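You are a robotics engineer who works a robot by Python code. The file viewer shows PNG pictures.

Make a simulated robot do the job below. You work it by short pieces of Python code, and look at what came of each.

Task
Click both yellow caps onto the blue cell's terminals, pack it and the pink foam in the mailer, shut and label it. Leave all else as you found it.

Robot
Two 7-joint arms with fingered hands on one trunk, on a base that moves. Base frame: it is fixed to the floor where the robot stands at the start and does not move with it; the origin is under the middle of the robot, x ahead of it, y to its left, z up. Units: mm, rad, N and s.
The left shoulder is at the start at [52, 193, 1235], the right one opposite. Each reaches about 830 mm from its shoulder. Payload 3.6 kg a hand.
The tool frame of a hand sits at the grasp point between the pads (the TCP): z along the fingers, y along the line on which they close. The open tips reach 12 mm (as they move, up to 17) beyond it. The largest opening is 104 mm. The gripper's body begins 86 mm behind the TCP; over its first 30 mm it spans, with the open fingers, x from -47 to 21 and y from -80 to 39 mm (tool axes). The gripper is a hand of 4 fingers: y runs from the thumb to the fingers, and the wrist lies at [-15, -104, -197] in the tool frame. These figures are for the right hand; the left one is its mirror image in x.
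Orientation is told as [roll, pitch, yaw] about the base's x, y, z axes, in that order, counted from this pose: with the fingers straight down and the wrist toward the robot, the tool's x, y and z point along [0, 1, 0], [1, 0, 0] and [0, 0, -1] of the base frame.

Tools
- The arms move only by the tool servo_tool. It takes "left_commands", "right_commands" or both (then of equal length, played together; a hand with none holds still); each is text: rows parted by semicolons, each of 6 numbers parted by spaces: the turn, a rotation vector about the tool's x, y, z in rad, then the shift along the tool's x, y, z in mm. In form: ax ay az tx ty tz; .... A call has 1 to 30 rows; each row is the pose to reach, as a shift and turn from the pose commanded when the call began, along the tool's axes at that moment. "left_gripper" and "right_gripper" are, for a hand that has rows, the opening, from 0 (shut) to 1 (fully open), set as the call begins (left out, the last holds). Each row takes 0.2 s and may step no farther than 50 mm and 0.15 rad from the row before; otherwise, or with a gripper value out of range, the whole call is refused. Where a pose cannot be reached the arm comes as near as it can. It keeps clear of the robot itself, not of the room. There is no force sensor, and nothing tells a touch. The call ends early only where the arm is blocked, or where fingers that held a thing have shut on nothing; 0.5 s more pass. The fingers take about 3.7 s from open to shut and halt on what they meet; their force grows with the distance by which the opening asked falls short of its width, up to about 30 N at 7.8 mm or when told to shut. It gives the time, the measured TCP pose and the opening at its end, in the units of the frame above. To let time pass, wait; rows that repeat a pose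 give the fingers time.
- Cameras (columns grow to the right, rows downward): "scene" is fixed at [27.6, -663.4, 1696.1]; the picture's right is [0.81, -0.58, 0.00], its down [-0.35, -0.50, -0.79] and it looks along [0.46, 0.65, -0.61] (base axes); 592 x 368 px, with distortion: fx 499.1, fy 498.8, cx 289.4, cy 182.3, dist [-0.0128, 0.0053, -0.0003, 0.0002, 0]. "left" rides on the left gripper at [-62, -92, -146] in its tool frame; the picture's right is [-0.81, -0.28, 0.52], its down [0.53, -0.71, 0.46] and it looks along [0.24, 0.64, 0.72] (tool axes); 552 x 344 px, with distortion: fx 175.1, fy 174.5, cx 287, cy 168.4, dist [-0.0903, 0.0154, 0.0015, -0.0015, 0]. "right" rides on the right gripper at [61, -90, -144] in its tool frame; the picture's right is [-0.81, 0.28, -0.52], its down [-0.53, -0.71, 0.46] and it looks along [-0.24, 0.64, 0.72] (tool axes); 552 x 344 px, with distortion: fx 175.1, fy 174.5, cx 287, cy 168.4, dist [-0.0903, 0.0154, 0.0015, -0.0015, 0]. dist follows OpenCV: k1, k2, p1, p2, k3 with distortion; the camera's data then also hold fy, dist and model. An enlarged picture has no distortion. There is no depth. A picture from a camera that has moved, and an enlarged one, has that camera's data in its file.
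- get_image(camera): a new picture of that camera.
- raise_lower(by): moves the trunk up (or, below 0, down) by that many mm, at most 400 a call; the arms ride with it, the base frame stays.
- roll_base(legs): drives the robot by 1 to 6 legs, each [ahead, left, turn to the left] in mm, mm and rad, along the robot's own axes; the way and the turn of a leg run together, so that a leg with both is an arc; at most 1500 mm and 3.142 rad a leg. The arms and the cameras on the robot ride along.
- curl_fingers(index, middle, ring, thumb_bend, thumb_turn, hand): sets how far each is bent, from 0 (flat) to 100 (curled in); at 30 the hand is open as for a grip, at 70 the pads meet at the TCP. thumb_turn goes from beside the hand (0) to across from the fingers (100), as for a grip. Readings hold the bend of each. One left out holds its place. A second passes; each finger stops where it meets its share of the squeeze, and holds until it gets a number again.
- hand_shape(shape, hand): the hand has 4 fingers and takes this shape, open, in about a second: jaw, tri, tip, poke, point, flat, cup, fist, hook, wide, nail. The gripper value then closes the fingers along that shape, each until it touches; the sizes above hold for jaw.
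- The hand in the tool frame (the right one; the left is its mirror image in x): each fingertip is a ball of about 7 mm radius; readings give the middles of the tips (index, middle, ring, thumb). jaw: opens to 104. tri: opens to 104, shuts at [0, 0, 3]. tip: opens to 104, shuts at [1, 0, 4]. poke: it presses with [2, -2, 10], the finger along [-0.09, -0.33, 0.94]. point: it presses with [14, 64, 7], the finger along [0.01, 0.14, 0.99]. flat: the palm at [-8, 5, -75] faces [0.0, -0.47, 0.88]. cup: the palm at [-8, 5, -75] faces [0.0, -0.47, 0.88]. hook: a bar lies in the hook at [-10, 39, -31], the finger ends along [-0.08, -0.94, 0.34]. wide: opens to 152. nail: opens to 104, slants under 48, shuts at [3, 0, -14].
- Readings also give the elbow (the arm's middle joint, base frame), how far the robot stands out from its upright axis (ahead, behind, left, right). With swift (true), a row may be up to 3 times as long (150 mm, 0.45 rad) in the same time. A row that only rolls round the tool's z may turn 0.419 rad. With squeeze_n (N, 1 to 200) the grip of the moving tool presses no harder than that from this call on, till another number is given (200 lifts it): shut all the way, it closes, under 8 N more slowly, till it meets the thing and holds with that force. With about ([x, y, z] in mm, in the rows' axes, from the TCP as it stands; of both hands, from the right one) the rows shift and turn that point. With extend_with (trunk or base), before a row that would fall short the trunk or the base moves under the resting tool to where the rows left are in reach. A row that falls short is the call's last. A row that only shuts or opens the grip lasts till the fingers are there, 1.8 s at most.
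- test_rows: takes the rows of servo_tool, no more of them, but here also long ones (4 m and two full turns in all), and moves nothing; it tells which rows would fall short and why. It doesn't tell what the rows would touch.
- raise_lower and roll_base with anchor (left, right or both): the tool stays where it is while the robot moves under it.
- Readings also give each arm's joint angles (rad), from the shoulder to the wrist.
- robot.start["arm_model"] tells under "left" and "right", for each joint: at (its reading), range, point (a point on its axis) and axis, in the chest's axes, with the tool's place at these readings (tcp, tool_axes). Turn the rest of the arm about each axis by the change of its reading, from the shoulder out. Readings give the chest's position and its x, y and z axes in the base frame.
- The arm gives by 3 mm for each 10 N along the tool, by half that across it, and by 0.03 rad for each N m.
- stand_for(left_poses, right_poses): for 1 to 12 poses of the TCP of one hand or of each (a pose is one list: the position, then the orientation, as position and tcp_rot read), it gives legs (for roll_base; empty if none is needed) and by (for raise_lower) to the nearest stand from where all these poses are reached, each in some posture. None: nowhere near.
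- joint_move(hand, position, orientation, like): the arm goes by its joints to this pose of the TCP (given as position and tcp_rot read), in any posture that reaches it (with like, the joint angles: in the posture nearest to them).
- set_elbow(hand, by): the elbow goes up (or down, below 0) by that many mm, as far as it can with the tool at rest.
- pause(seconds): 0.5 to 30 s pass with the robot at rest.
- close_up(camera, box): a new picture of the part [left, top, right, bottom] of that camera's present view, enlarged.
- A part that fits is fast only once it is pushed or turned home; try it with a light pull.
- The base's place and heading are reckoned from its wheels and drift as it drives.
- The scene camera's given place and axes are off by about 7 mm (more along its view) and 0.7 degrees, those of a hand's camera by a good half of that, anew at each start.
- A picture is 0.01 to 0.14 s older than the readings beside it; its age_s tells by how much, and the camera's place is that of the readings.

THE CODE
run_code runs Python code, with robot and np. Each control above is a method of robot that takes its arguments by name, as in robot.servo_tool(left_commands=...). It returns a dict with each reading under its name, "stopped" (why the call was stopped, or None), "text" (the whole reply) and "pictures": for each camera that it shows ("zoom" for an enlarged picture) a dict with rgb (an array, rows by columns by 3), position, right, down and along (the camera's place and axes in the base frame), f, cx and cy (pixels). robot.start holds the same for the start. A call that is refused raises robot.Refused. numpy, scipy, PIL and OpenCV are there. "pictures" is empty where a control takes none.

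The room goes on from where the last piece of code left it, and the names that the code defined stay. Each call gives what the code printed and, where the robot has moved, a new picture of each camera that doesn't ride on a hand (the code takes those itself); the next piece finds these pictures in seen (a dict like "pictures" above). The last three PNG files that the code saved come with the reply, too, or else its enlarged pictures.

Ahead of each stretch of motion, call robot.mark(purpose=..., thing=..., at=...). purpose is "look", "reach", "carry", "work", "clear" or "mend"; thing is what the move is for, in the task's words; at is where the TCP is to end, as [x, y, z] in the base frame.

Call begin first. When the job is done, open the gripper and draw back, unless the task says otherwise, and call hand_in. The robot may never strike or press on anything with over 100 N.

Request:
begin()

```text
The code runs in /workdir/runs/start0.
clock: 0.0
left_position: [543.9, 184.2, 885.7]
left_tcp_rot: [0.001, -0.001, -0.001]
left_finger_gap: 103.8
left_shape: jaw
left_bend: [30.0, 30.0, 30.0, 30.0, 97.0]
left_fingertips: [[-6.0, 58.0, 2.5], [11.5, 58.8, 4.2], [28.0, 60.3, -0.3], [-0.2, -59.2, 2.8]]
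left_joint angles: [0.754, 0.321, -0.267, 1.812, 0.227, -1.463, 0.326]
left_elbow: [191.0, 282.5, 966.2]
right_position: [369.1, -200.9, 913.8]
right_tcp_rot: [-0.001, 0.0, 0.001]
right_finger_gap: 103.5
right_shape: jaw
right_bend: [30.0, 30.0, 30.0, 30.0, 97.0]
right_fingertips: [[6.6, 57.8, 3.3], [-11.3, 59.8, 4.1], [-27.8, 59.0, 0.5], [0.2, -59.1, 1.8]]
right_joint angles: [0.251, 0.304, -0.031, 2.494, 0.195, -1.693, 0.26]
right_elbow: [45.2, -284.6, 936.2]
trunk travel left (down, up): [-463.0, 73.0]
robot x, y, heading: [0.5, 1.2, -0.003]
stands out: [621.0, 260.0, 350.0, 346.0]
chest position: [33.3, -0.5, 1242.7]
chest axes: [[0.9304, 0.0, -0.3666], [0.0, 1.0, 0.0], [0.3666, 0.0, 0.9304]]
at 0 s; pictures: scene
```

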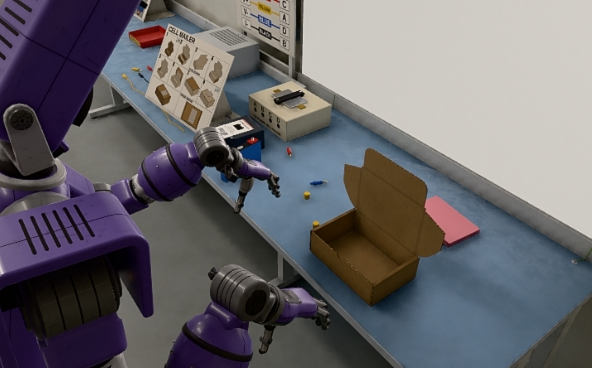

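```python
from PIL import Image
import cv2
def save(p,name,s=1):
    im=Image.fromarray(np.asarray(p['rgb']).astype(np.uint8))
    if s!=1: im=im.resize((int(im.width*s),int(im.height*s)),Image.LANCZOS)
    im.save(name)
print(robot.start.keys())
print(robot.start['arm_model'])
z1=robot.close_up(camera='scene',box=[135,15,255,135])
print(z1.keys(), z1['text'])
print({k:(v if k!='rgb' else v.shape) for k,v in z1['pictures']['zoom'].items()})
save(z1['pictures']['zoom'],'a.png')
l=robot.get_image(camera='left');r=robot.get_image(camera='right')
save(l['pictures']['left'],'b.png',2);save(r['pictures']['right'],'c.png',2)
print({k:(v if k!='rgb' else v.shape) for k,v in l['pictures']['left'].items()})
```

```text
dict_keys(['stopped', 'text', 'clock', 'left_position', 'left_tcp_rot', 'left_finger_gap', 'left_shape', 'left_bend', 'left_fingertips', 'left_joint angles', 'left_elbow', 'right_position', 'right_tcp_rot', 'right_finger_gap', 'right_shape', 'right_bend', 'right_fingertips', 'right_joint angles', 'right_elbow', 'trunk travel left (down, up)', 'robot x, y, heading', 'stands out', 'chest position', 'chest axes', 'pictures', 'arm_model'])
{'left': {'at': [0.75311, 0.32166, -0.26756, 1.81235, 0.22724, -1.46311, 0.32673], 'range': [[-1.15192, 2.96706], [-0.40143, 2.56563], [-2.56563, 2.56563], [0.03491, 2.51327], [-2.86234, 2.86234], [-2.00713, 2.00713], [-3.00197, 3.00197]], 'point': [[20.0, 124.6, 0.0], [20.0, 192.6, 0.0], [80.7, 222.2, -64.8], [244.6, 284.0, -198.5], [322.1, 261.7, -145.1], [436.3, 199.2, 1.2], [483.2, 199.2, -27.5]], 'axis': [[0.0, -1.0, 0.0], [0.7295, 0.0, 0.6839], [-0.6488, -0.3162, 0.6921], [0.0157, -0.9149, -0.4033], [-0.5834, 0.3192, -0.7468], [-0.1677, -0.9471, -0.2737], [-0.8528, 0.0, 0.5223]], 'slides': [False, False, False, False, False, False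, False], 'tcp': [605.8, 184.2, -144.0], 'tool_axes': [[0.0, 1.0, 0.0], [0.9303, 0.0, 0.3667], [0.3667, 0.0, -0.9303]]}, 'right': {'at': [0.2515, 0.30299, -0.03107, 2.49338, 0.1953, -1.69367, 0.26075], 'range': [[-1.15192, 2.96706], [-0.40143, 2.56563], [-2.56563, 2.56563], [0.03491, 2.51327], [-2.86234, 2.86234], [-2.00713, 2.00713], [-3.00197, 3.00197]], 'point': [[20.0, -124.6, 0.0], [20.0, -192.6, 0.0], [42.2, -220.5, -86.5], [122.4, -284.9, -281.4], [185.7, -265.9, -210.9], [263.3, -215.8, -38.2], [310.2, -215.8, -66.9]], 'axis': [[0.0, -1.0, 0.0], [-0.9685, 0.0, -0.2489], [0.2376, -0.2984, -0.9244], [-0.0442, -0.954, 0.2966], [0.3964, 0.2558, 0.8817], [0.1346, -0.9662, 0.2198], [0.8527, 0.0, -0.5224]], 'slides': [False, False, False, False, False, False, False], 'tcp': [432.8, -200.8, -183.4], 'tool_axes': [[0.0, 1.0, 0.0], [0.9304, -0.0001, 0.3666], [0.3666, 0.0, -0.9304]]}}
dict_keys(['stopped', 'text', '3.10 times; it has an f, cx and cy of its own', 'pictures']) 3.10 times; it has an f, cx and cy of its own
{'position': array([  27.6, -663.4, 1696.1]), 'right': array([ 0.8135, -0.5815,  0.    ]), 'down': array([-0.3542, -0.4955, -0.7931]), 'along': array([ 0.4612,  0.6452, -0.6091]), 'f': 1546.7, 'cx': 589.1, 'cy': 519.8, 'age_s': 0.044, 'rgb': (373, 592, 3)}
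{'position': array([ 452.3,  122.5, 1031.2]), 'right': array([-0.2754, -0.8099, -0.5178]), 'down': array([-0.7124,  0.5337, -0.4558]), 'along': array([ 0.6456,  0.2433, -0.7238]), 'f': 175.1, 'cx': 287.0, 'cy': 168.4, 'fy': 174.5, 'dist': array([-0.0903,  0.0154,  0.0015, -0.0015,  0.    ]), 'model': 'radial', 'age_s': 0.038, 'rgb': (344, 552, 3)}
at 0 s; pictures: a.png, b.png, c.png
```

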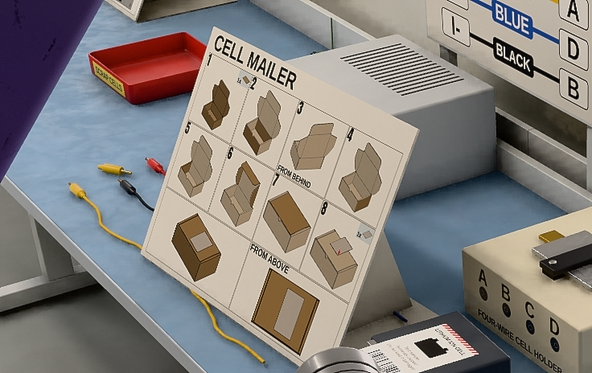

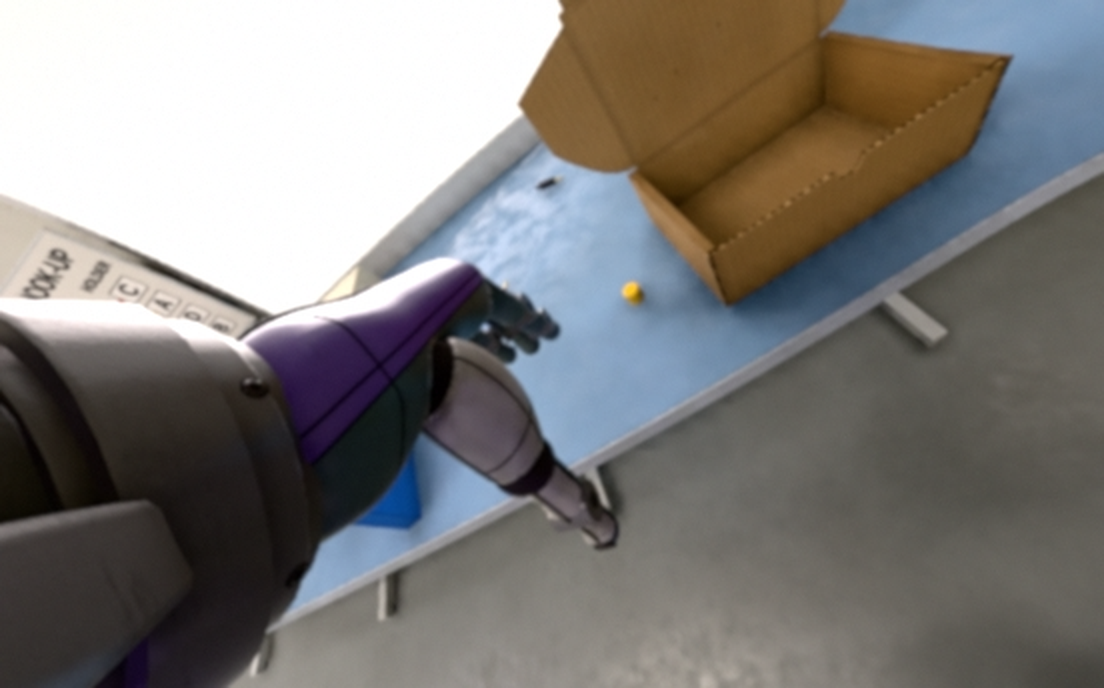

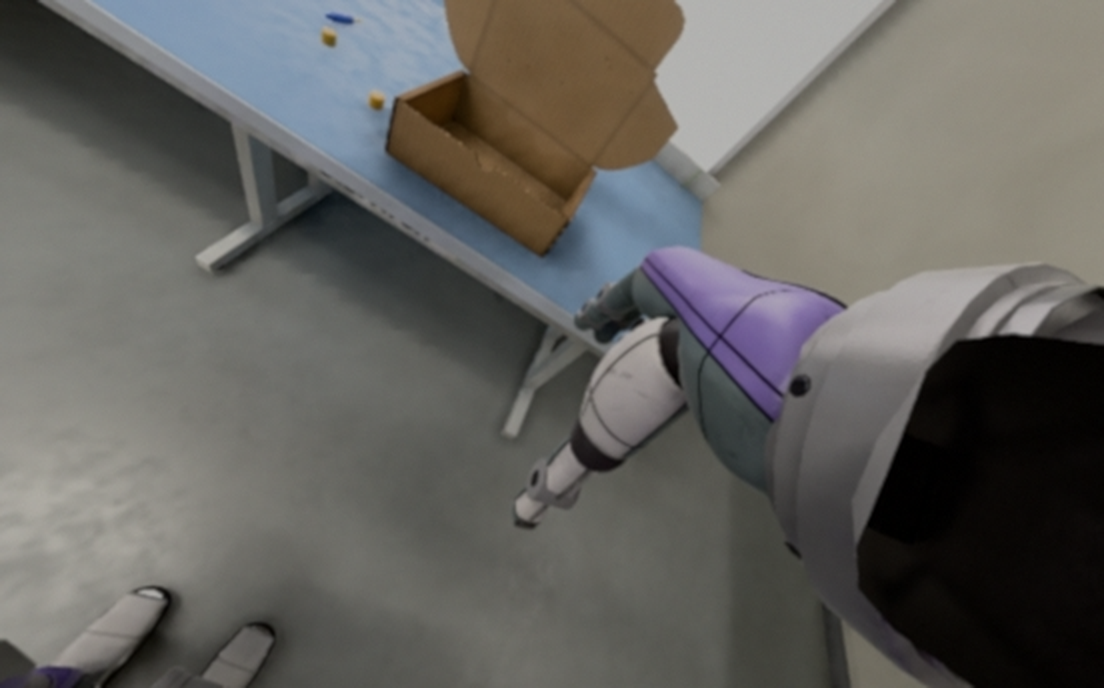

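```python
def zoom(box,name=None,cam='scene',s=2):
    z=robot.close_up(camera=cam,box=box)['pictures']['zoom']
    if name: save(z,name,s)
    return z
z=zoom([155,25,215,72],'a.png')
z=zoom([180,45,240,92],'b.png')
z=zoom([145,72,225,132],'c.png')
```

```text
at 0 s; pictures: a.png, b.png, c.png
```

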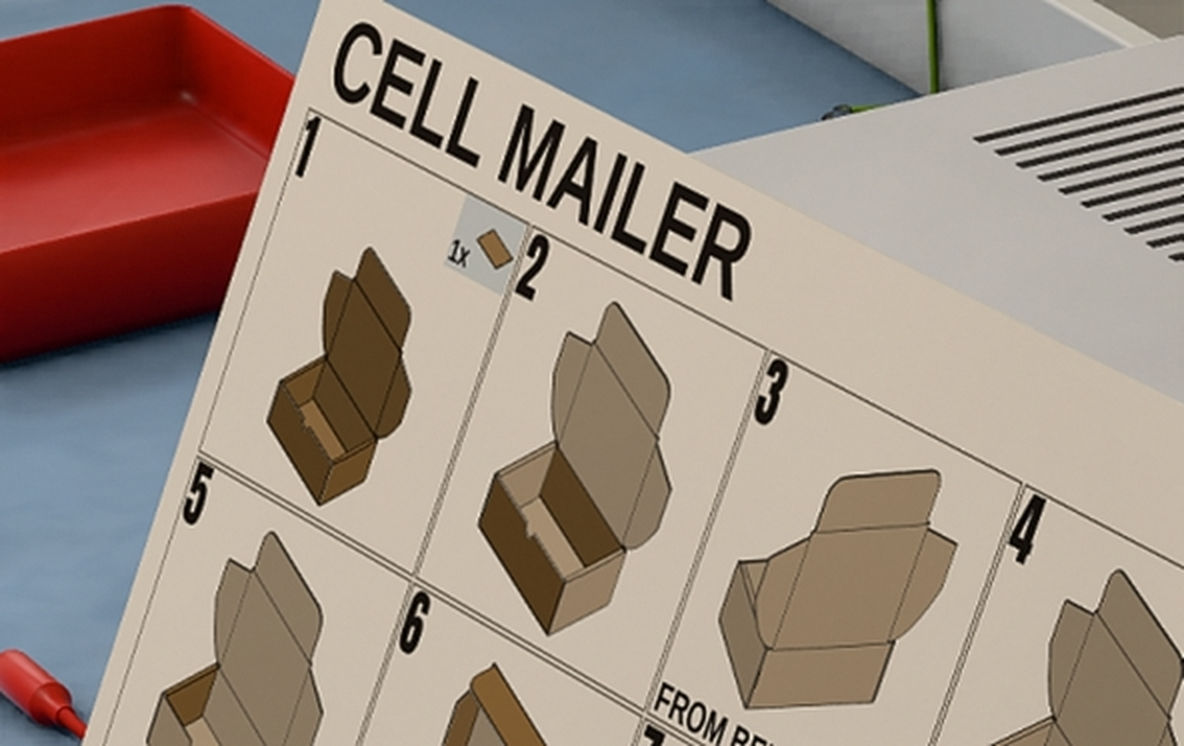

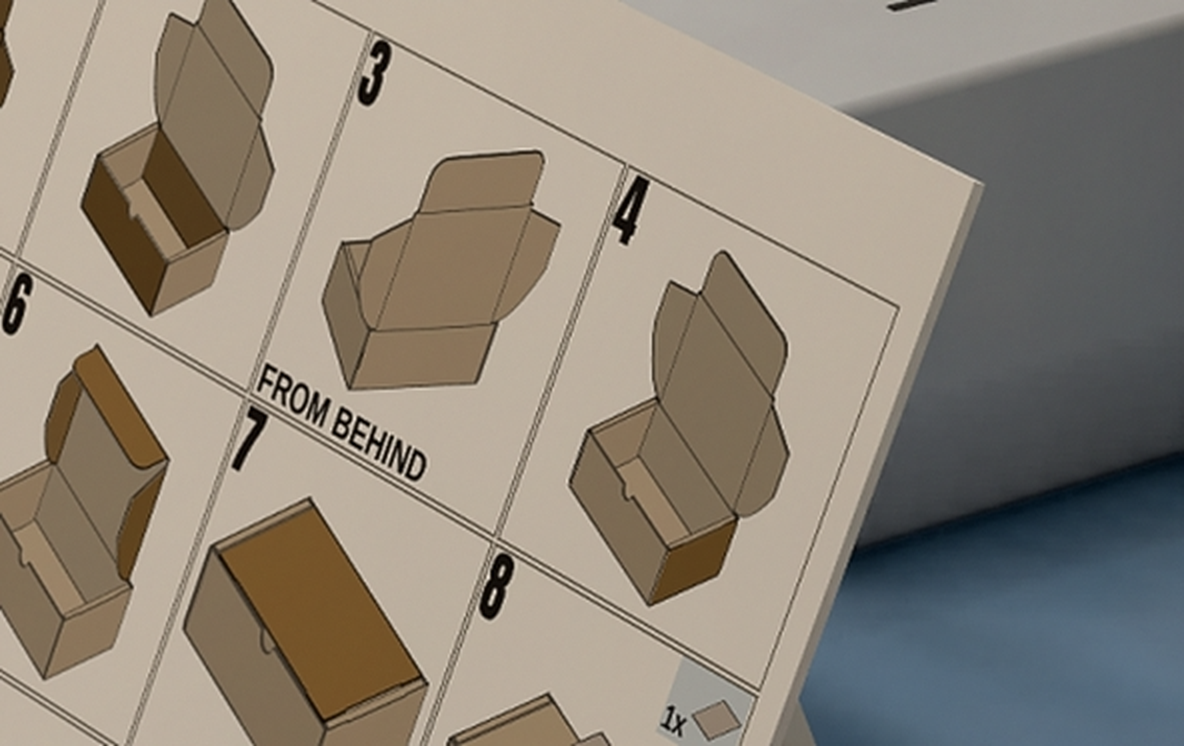

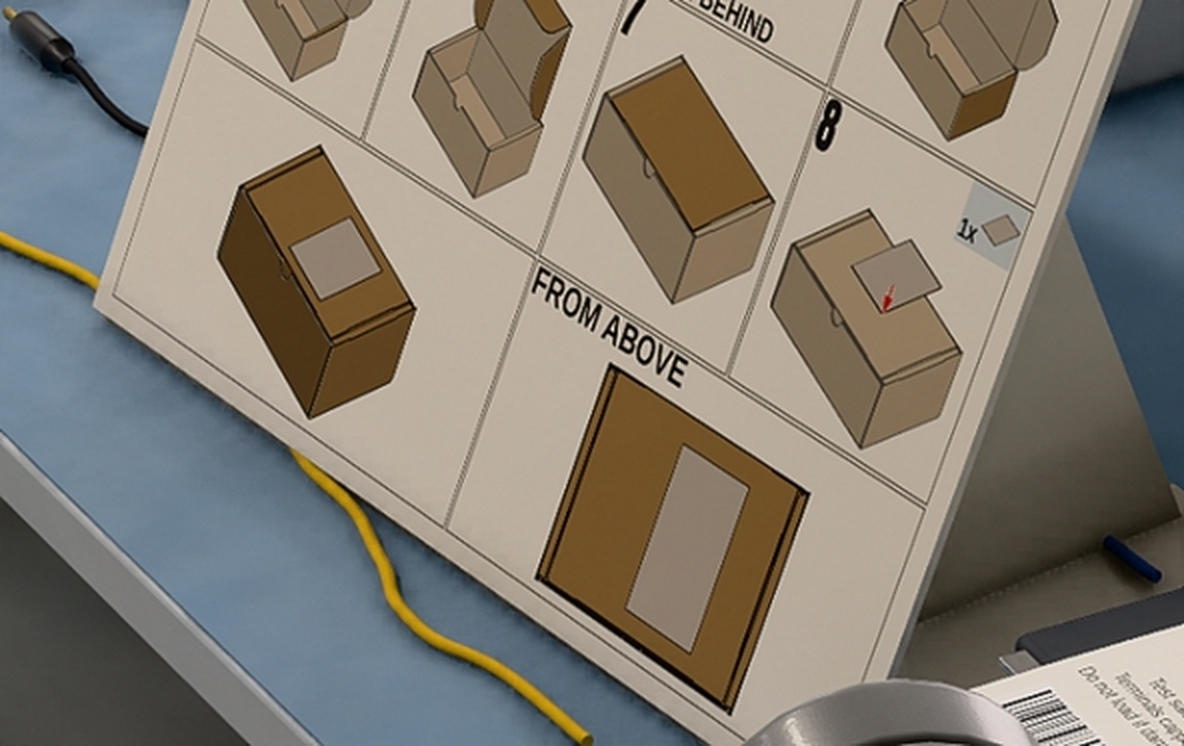

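```python
zc=zoom([205,105,301,195],'a.png')
zb=zoom([290,140,490,315],'b.png')
zk=zoom([275,175,345,240],'c.png')
```

```text
at 0 s; pictures: a.png, b.png, c.png
```

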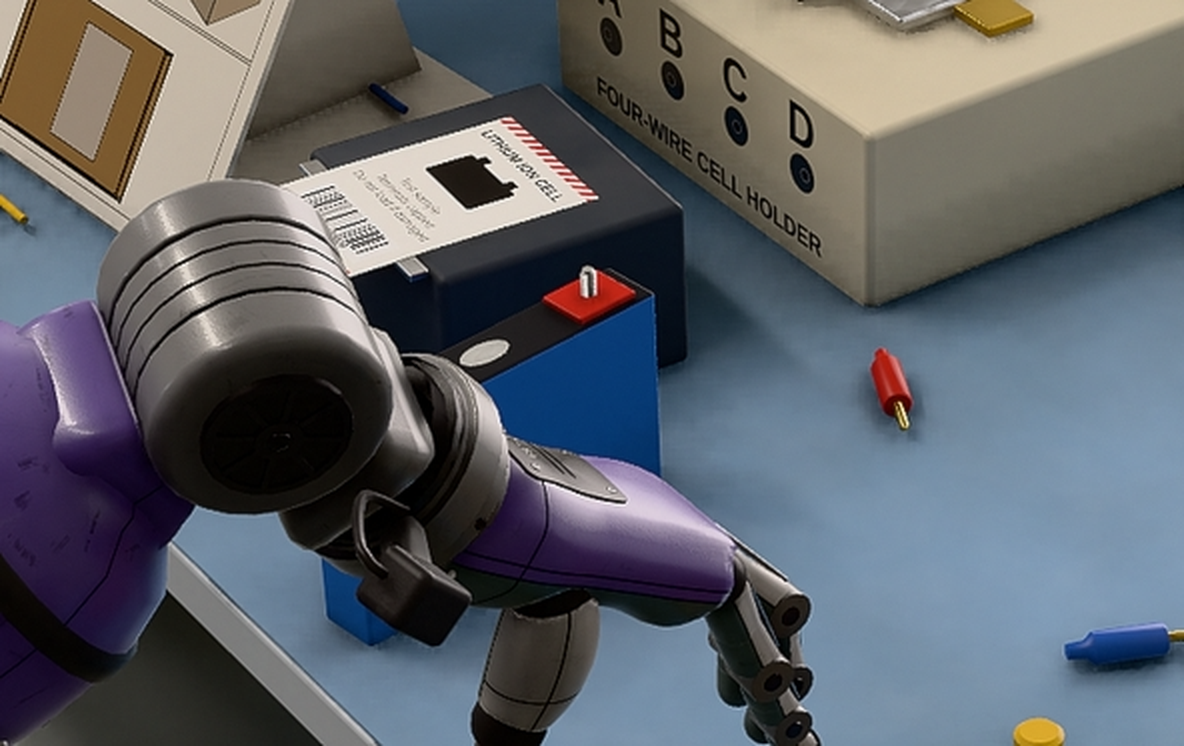

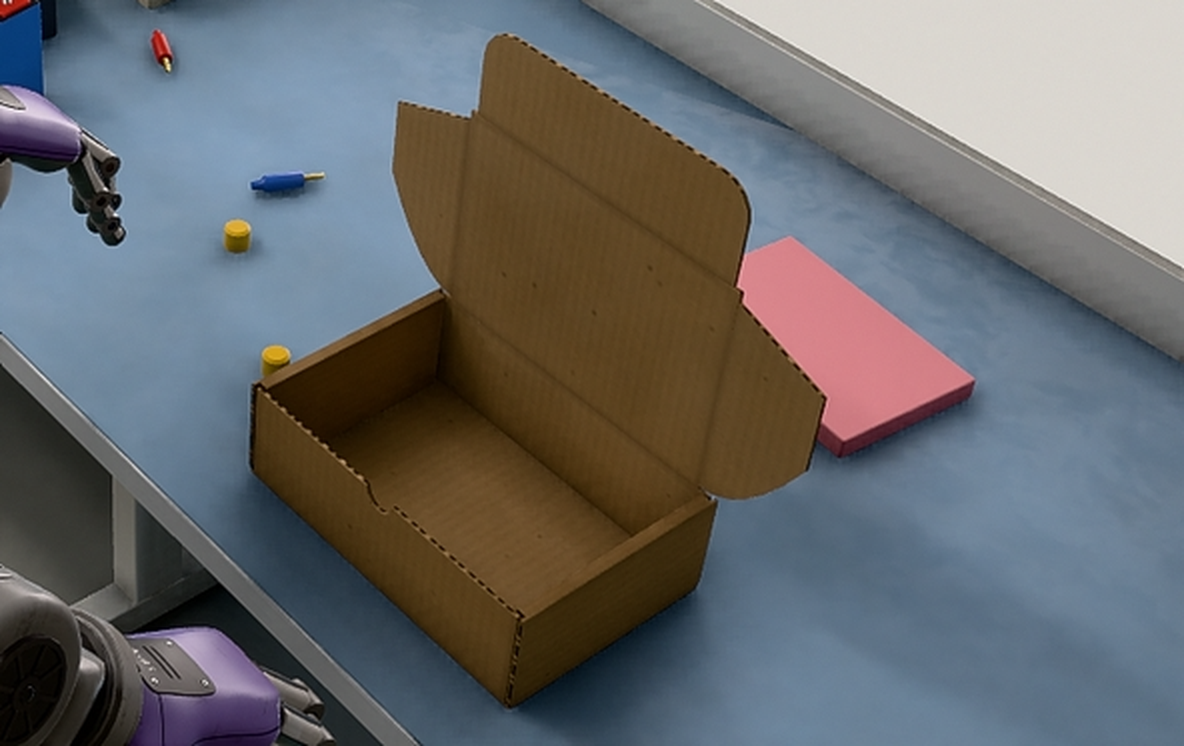

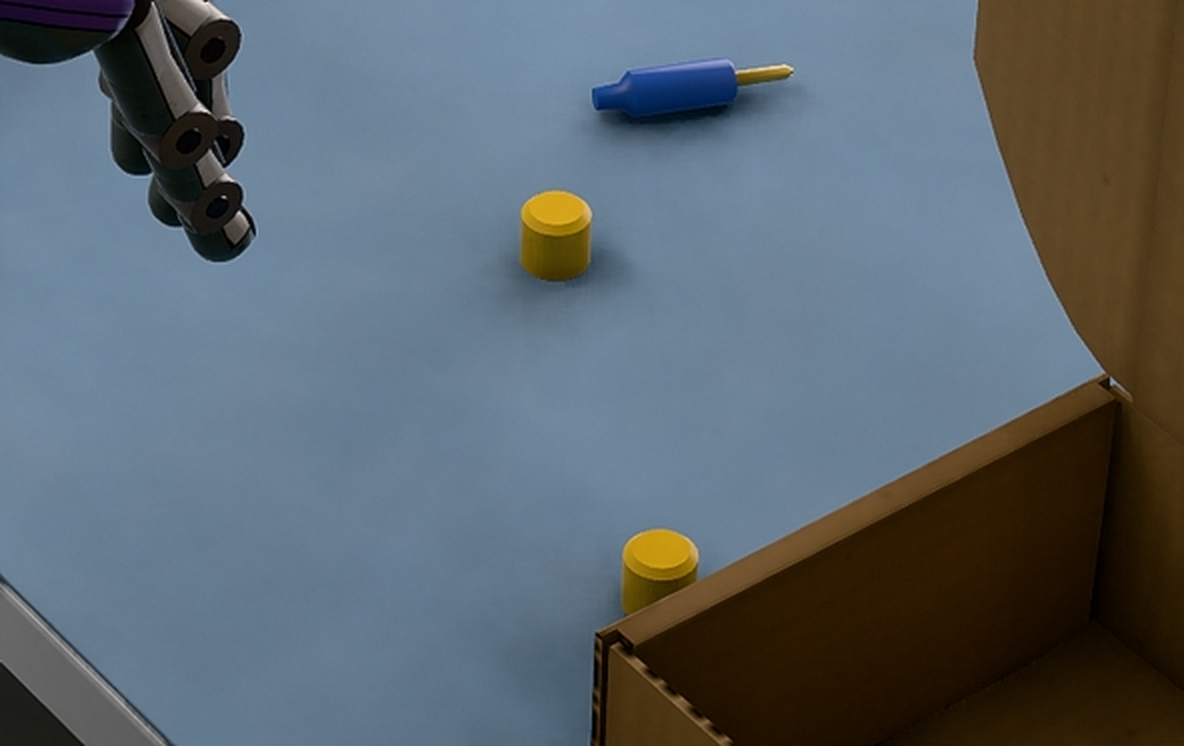

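```python
def ray(p,u,v):
    f=p['f'];fy=p.get('fy',f)
    if 'dist' in p and p['dist'] is not None:
        K=np.array([[f,0,p['cx']],[0,fy,p['cy']],[0,0,1.]])
        q=cv2.undistortPointsIter(np.array([[[u,v]]],float),K,np.array(p['dist'],float),None,None,(cv2.TERM_CRITERIA_COUNT|cv2.TERM_CRITERIA_EPS,100,1e-9))[0,0]
    else: q=np.array([(u-p['cx'])/f,(v-p['cy'])/fy])
    d=q[0]*np.array(p['right'])+q[1]*np.array(p['down'])+np.array(p['along'])
    return np.array(p['position'],float),d/np.linalg.norm(d)
def proj(p,X):
    X=np.atleast_2d(np.array(X,float))-p['position']
    c=np.stack([X@p['right'],X@p['down'],X@p['along']],1)
    f=p['f'];fy=p.get('fy',f)
    K=np.array([[f,0,p['cx']],[0,fy,p['cy']],[0,0,1.]])
    d=np.array(p['dist'],float) if 'dist' in p else np.zeros(5)
    return cv2.projectPoints(c,np.zeros(3),np.zeros(3),K,d)[0][:,0,:]
def R2(p,u,v,s=2): return ray(p,(u+0.5)/s-0.5,(v+0.5)/s-0.5)
def atz(r,z):
    o,d=r; return o+d*(z-o[2])/d[2]
def tri(*rs):
    A=np.zeros((3,3));b=np.zeros(3)
    for o,d in rs:
        M=np.eye(3)-np.outer(d,d);A+=M;b+=M@o
    X=np.linalg.solve(A,b)
    return X,[round(float(np.linalg.norm(np.cross(X-o,d))),1) for o,d in rs]
np.set_printoptions(precision=3,suppress=True)
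L0=l['pictures']['left'];R0=r['pictures']['right']
zl=zoom([290,0,520,170],'a.png','left')
zr=zoom([150,0,350,135],'b.png','right')
zl2=zoom([160,200,280,290],'c.png','left')
```

```text
at 0 s; pictures: a.png, b.png, c.png
```

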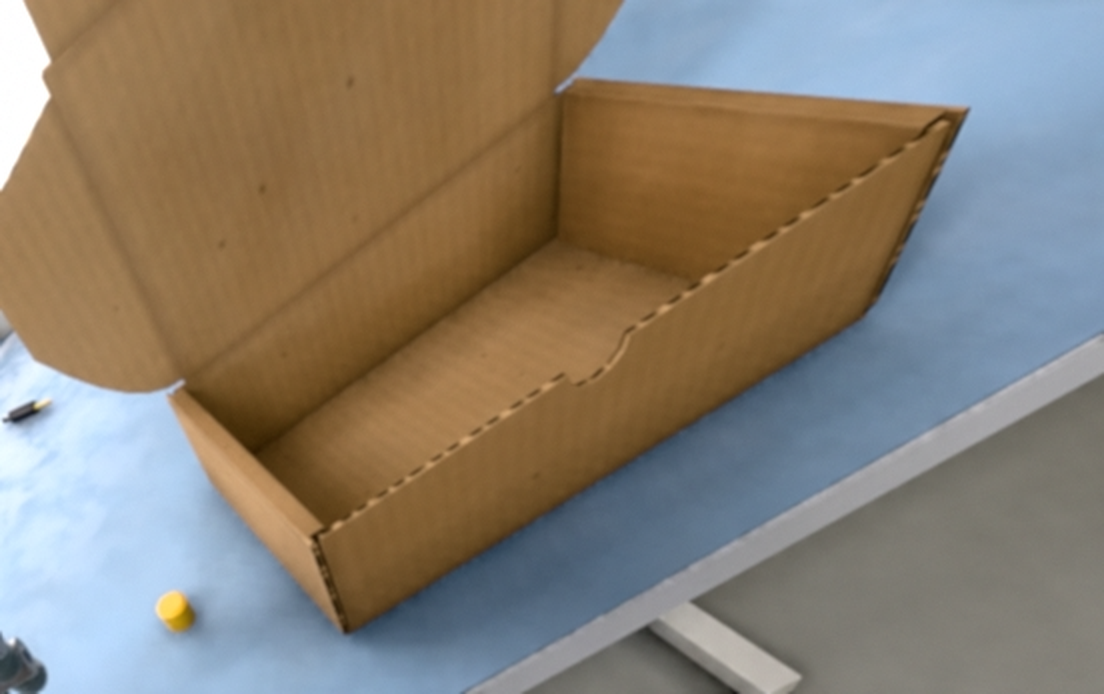

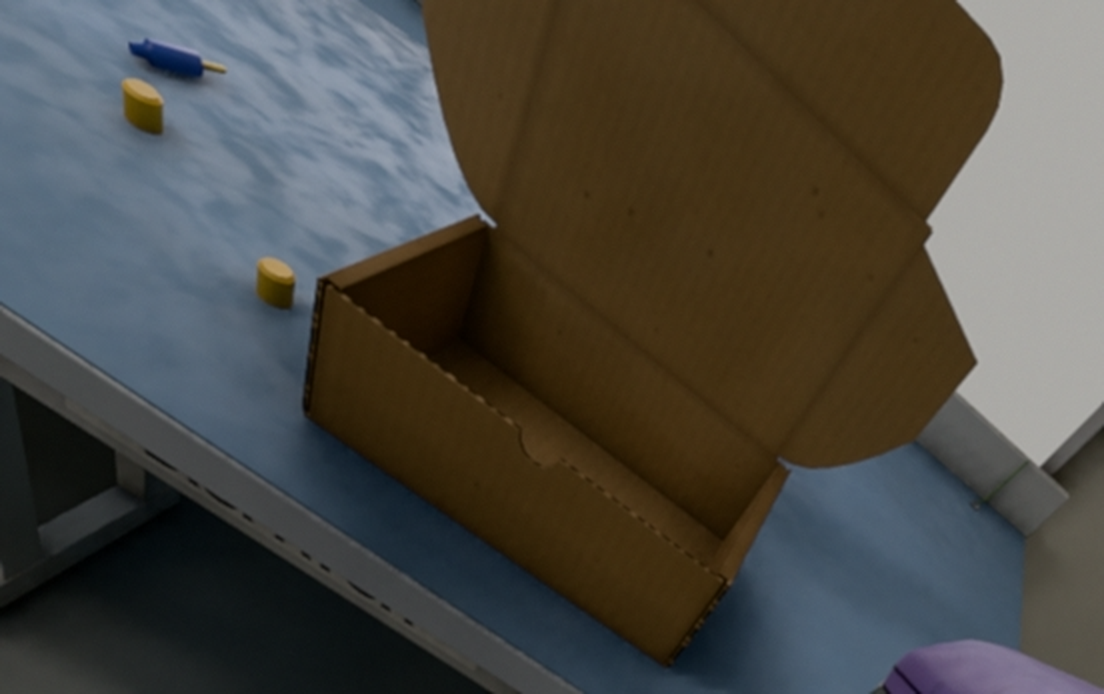

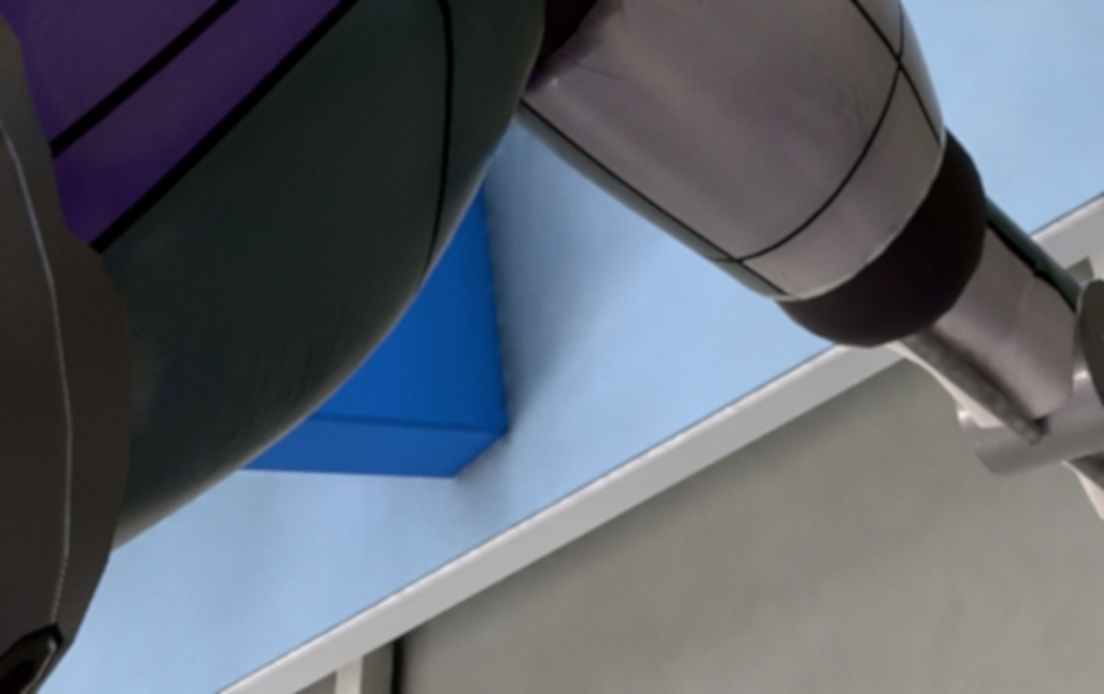

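```python
pts={
'FLbot':[(zb,253,470),(zl,346,633),(zr,307,415)],
'FLtop':[(zb,253,385),(zl,314,537),(zr,319,279)],
'FRtop':[(zb,523,622),(zl,968,108),(zr,730,584)],
'FRbot':[(zb,511,708),(zr,670,666)],
'BRtop':[(zb,717,502),(zl,577,79),(zr,789,470)],
'BLtop':[(zb,439,290),(zl,170,395),(zr,479,215)],
'capA':[(zk,660,549),(zl,172,604),(zr,275,267)],
'capB':[(zk,556,209),(zr,142,90)],
'dot1':[(zb,595,313),(zl,262,189),(zr,710,253)],
'dot2':[(zb,535,286),(zl,222,244),(zr,632,211)],
'blue tip':[(zk,793,71),(zr,226,71)],
'lidR':[(zb,742,291),(zr,931,231)],
'lidL':[(zb,472,112),(zl,45,72)],
'dustR':[(zb,826,398),(zr,976,362)],
'cellFR':[(zc,371,645),(zl2,509,432)],
'cellFL':[(zc,329,618),(zl2,455,477)],
'inBL':[(zb,436,380),(zr,461,336)],
}
for k,v in pts.items():
    print(k,*tri(*[R2(*a) for a in v]))
```

```text
FLbot [628.167  68.33  750.29 ] [9.2, 4.8, 7.1]
FLtop [624.805  67.603 825.151] [9.1, 6.3, 5.5]
FRtop [ 627.56  -161.064  824.977] [7.2, 4.3, 3.9]
FRbot [ 619.488 -164.288  761.971] [5.3, 5.3]
BRtop [ 777.689 -158.457  823.73 ] [6.8, 5.4, 2.0]
BLtop [771.437  69.065 826.199] [7.4, 6.7, 5.9]
capA [692.817 131.433 768.435] [8.3, 5.6, 6.2]
capB [724.085 221.522 790.459] [2.2, 2.2]
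dot1 [808.937 -33.748 868.34 ] [15.9, 16.8, 21.4]
dot2 [792.008   4.972 867.428] [11.5, 11.0, 14.4]
blue tip [820.767 245.944 776.686] [1.5, 1.5]
lidR [ 769.995 -148.55   969.501] [0.1, 0.1]
lidL [767.61   60.389 970.709] [5.0, 5.0]
dustR [ 773.028 -209.092  939.67 ] [1.7, 1.7]
cellFR [655.349 595.729 634.552] [5.9, 5.9]
cellFL [613.566 542.795 701.143] [6.9, 6.9]
inBL [744.882  43.536 776.252] [1.5, 1.5]
at 0 s; pictures: none, as the robot has not moved
```

```python
from scipy.spatial.transform import Rotation as Rot
from PIL import ImageDraw
B0=np.array([[0,1,0],[1,0,0],[0,0,-1.]]).T
def Rrpy(rpy): return Rot.from_euler('xyz',rpy).as_matrix()@B0
def rpyR(R): return Rot.from_matrix(R@B0.T).as_euler('xyz')
S=dict(robot.start)
def pose(h,s=None):
    s=s or S
    return np.array(s[h+'_position'],float),Rrpy(s[h+'_tcp_rot'])
def tips(h,s=None):
    s=s or S
    p,R=pose(h,s); return p+np.array(s[h+'_fingertips'])@R.T
def draw(p,name,X=None,s=2,rad=None,lines=None,col=(255,0,0)):
    im=Image.fromarray(np.asarray(p['rgb']).astype(np.uint8)); im=im.resize((int(im.width*s),int(im.height*s)),Image.LANCZOS)
    d=ImageDraw.Draw(im)
    if X is not None:
        X=np.atleast_2d(X)
        for x,uv in zip(X,proj(p,X)):
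            u,v=(uv+0.5)*s-0.5
            r_=3 if rad is None else rad*p['f']*s/((x-p['position'])@p['along'])
            d.ellipse([u-r_,v-r_,u+r_,v+r_],outline=col); d.point([u,v],fill=col)
    for ln in (lines or []):
        uv=(proj(p,np.array(ln))+0.5)*s-0.5
        d.line([tuple(a) for a in uv],fill=(0,255,0))
    im.save(name)
print(proj(robot.start['pictures']['scene'],tips('left')),proj(robot.start['pictures']['scene'],tips('right')))
za=zoom([215,160,305,220]);draw(za,'a.png',tips('left'),rad=7)
zb2=zoom([250,300,345,362]);draw(zb2,'b.png',tips('right'),rad=7)
zl3=zoom([200,130,380,290],cam='left');draw(zl3,'c.png',tips('left'),rad=7)
```

```text
[[280.909 191.59 ]
 [277.383 188.609]
 [274.309 183.938]
 [241.234 207.442]] [[316.271 310.906]
 [322.843 316.834]
 [328.049 321.661]
 [267.806 343.077]]
at 0 s; pictures: a.png, b.png, c.png
```

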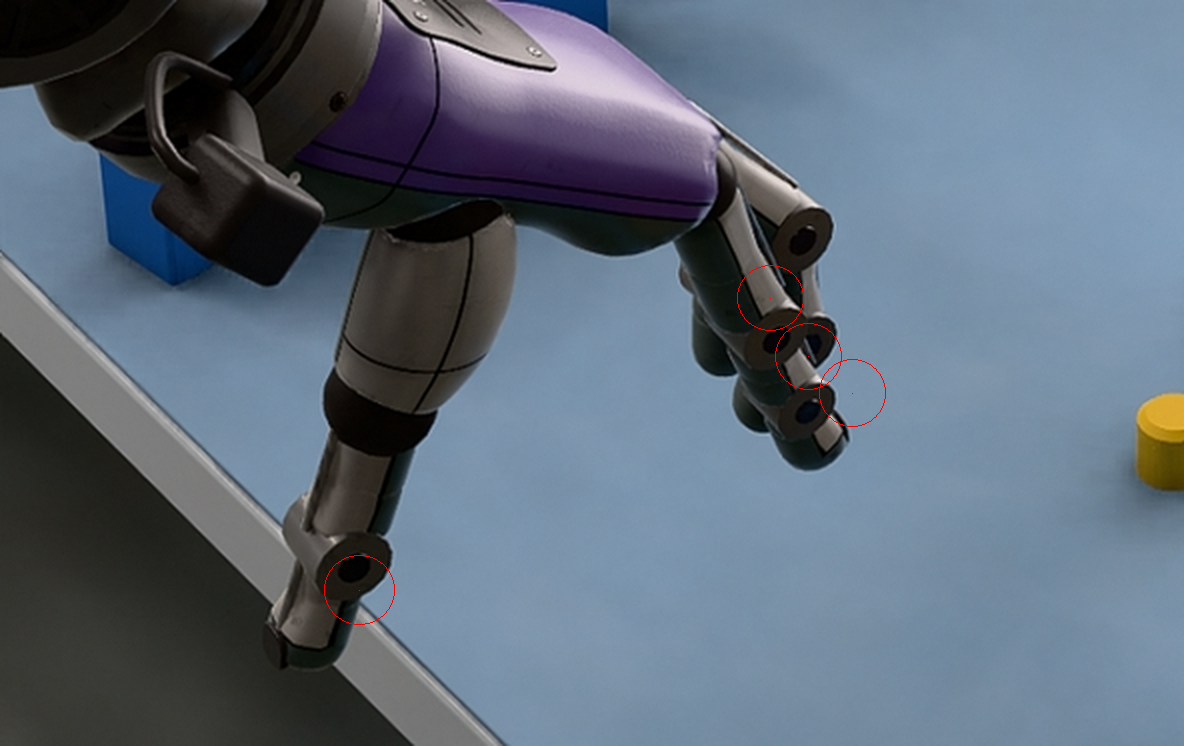

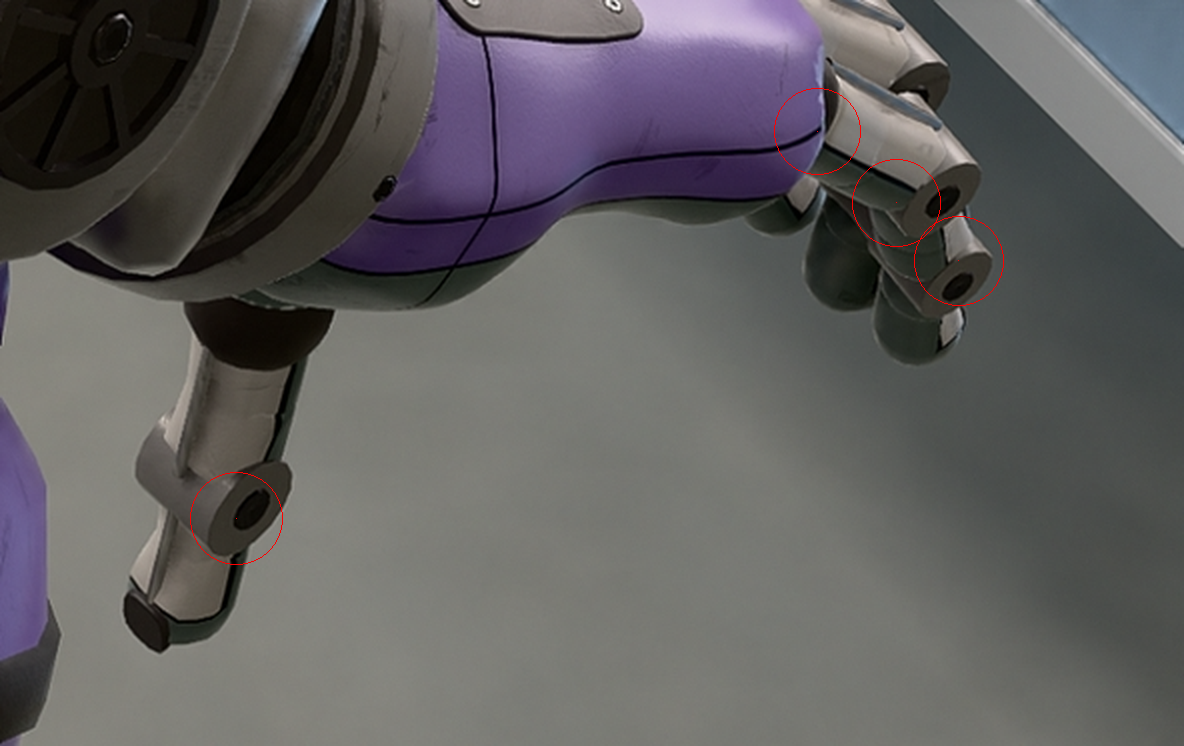

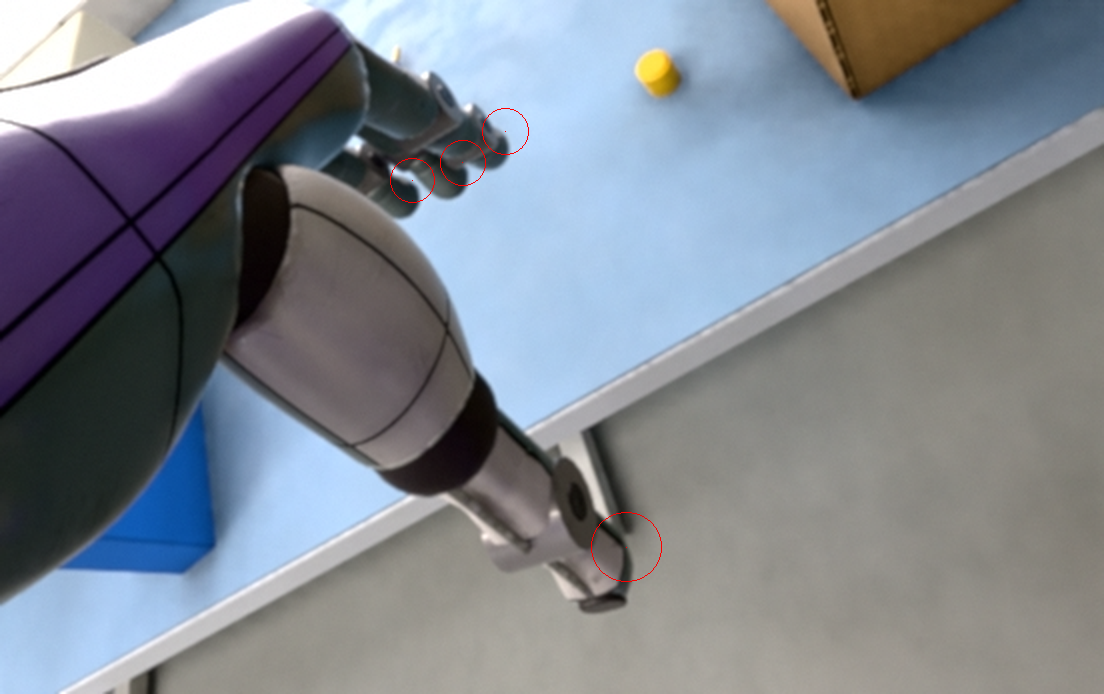

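```python
zr3=zoom([200,130,380,290],cam='right');draw(zr3,'a.png',tips('right'),rad=7)
zbx=zoom([300,200,430,310],'b.png')
zly=zoom([330,140,490,262],'c.png')
```

```text
at 0 s; pictures: a.png, b.png, c.png
```

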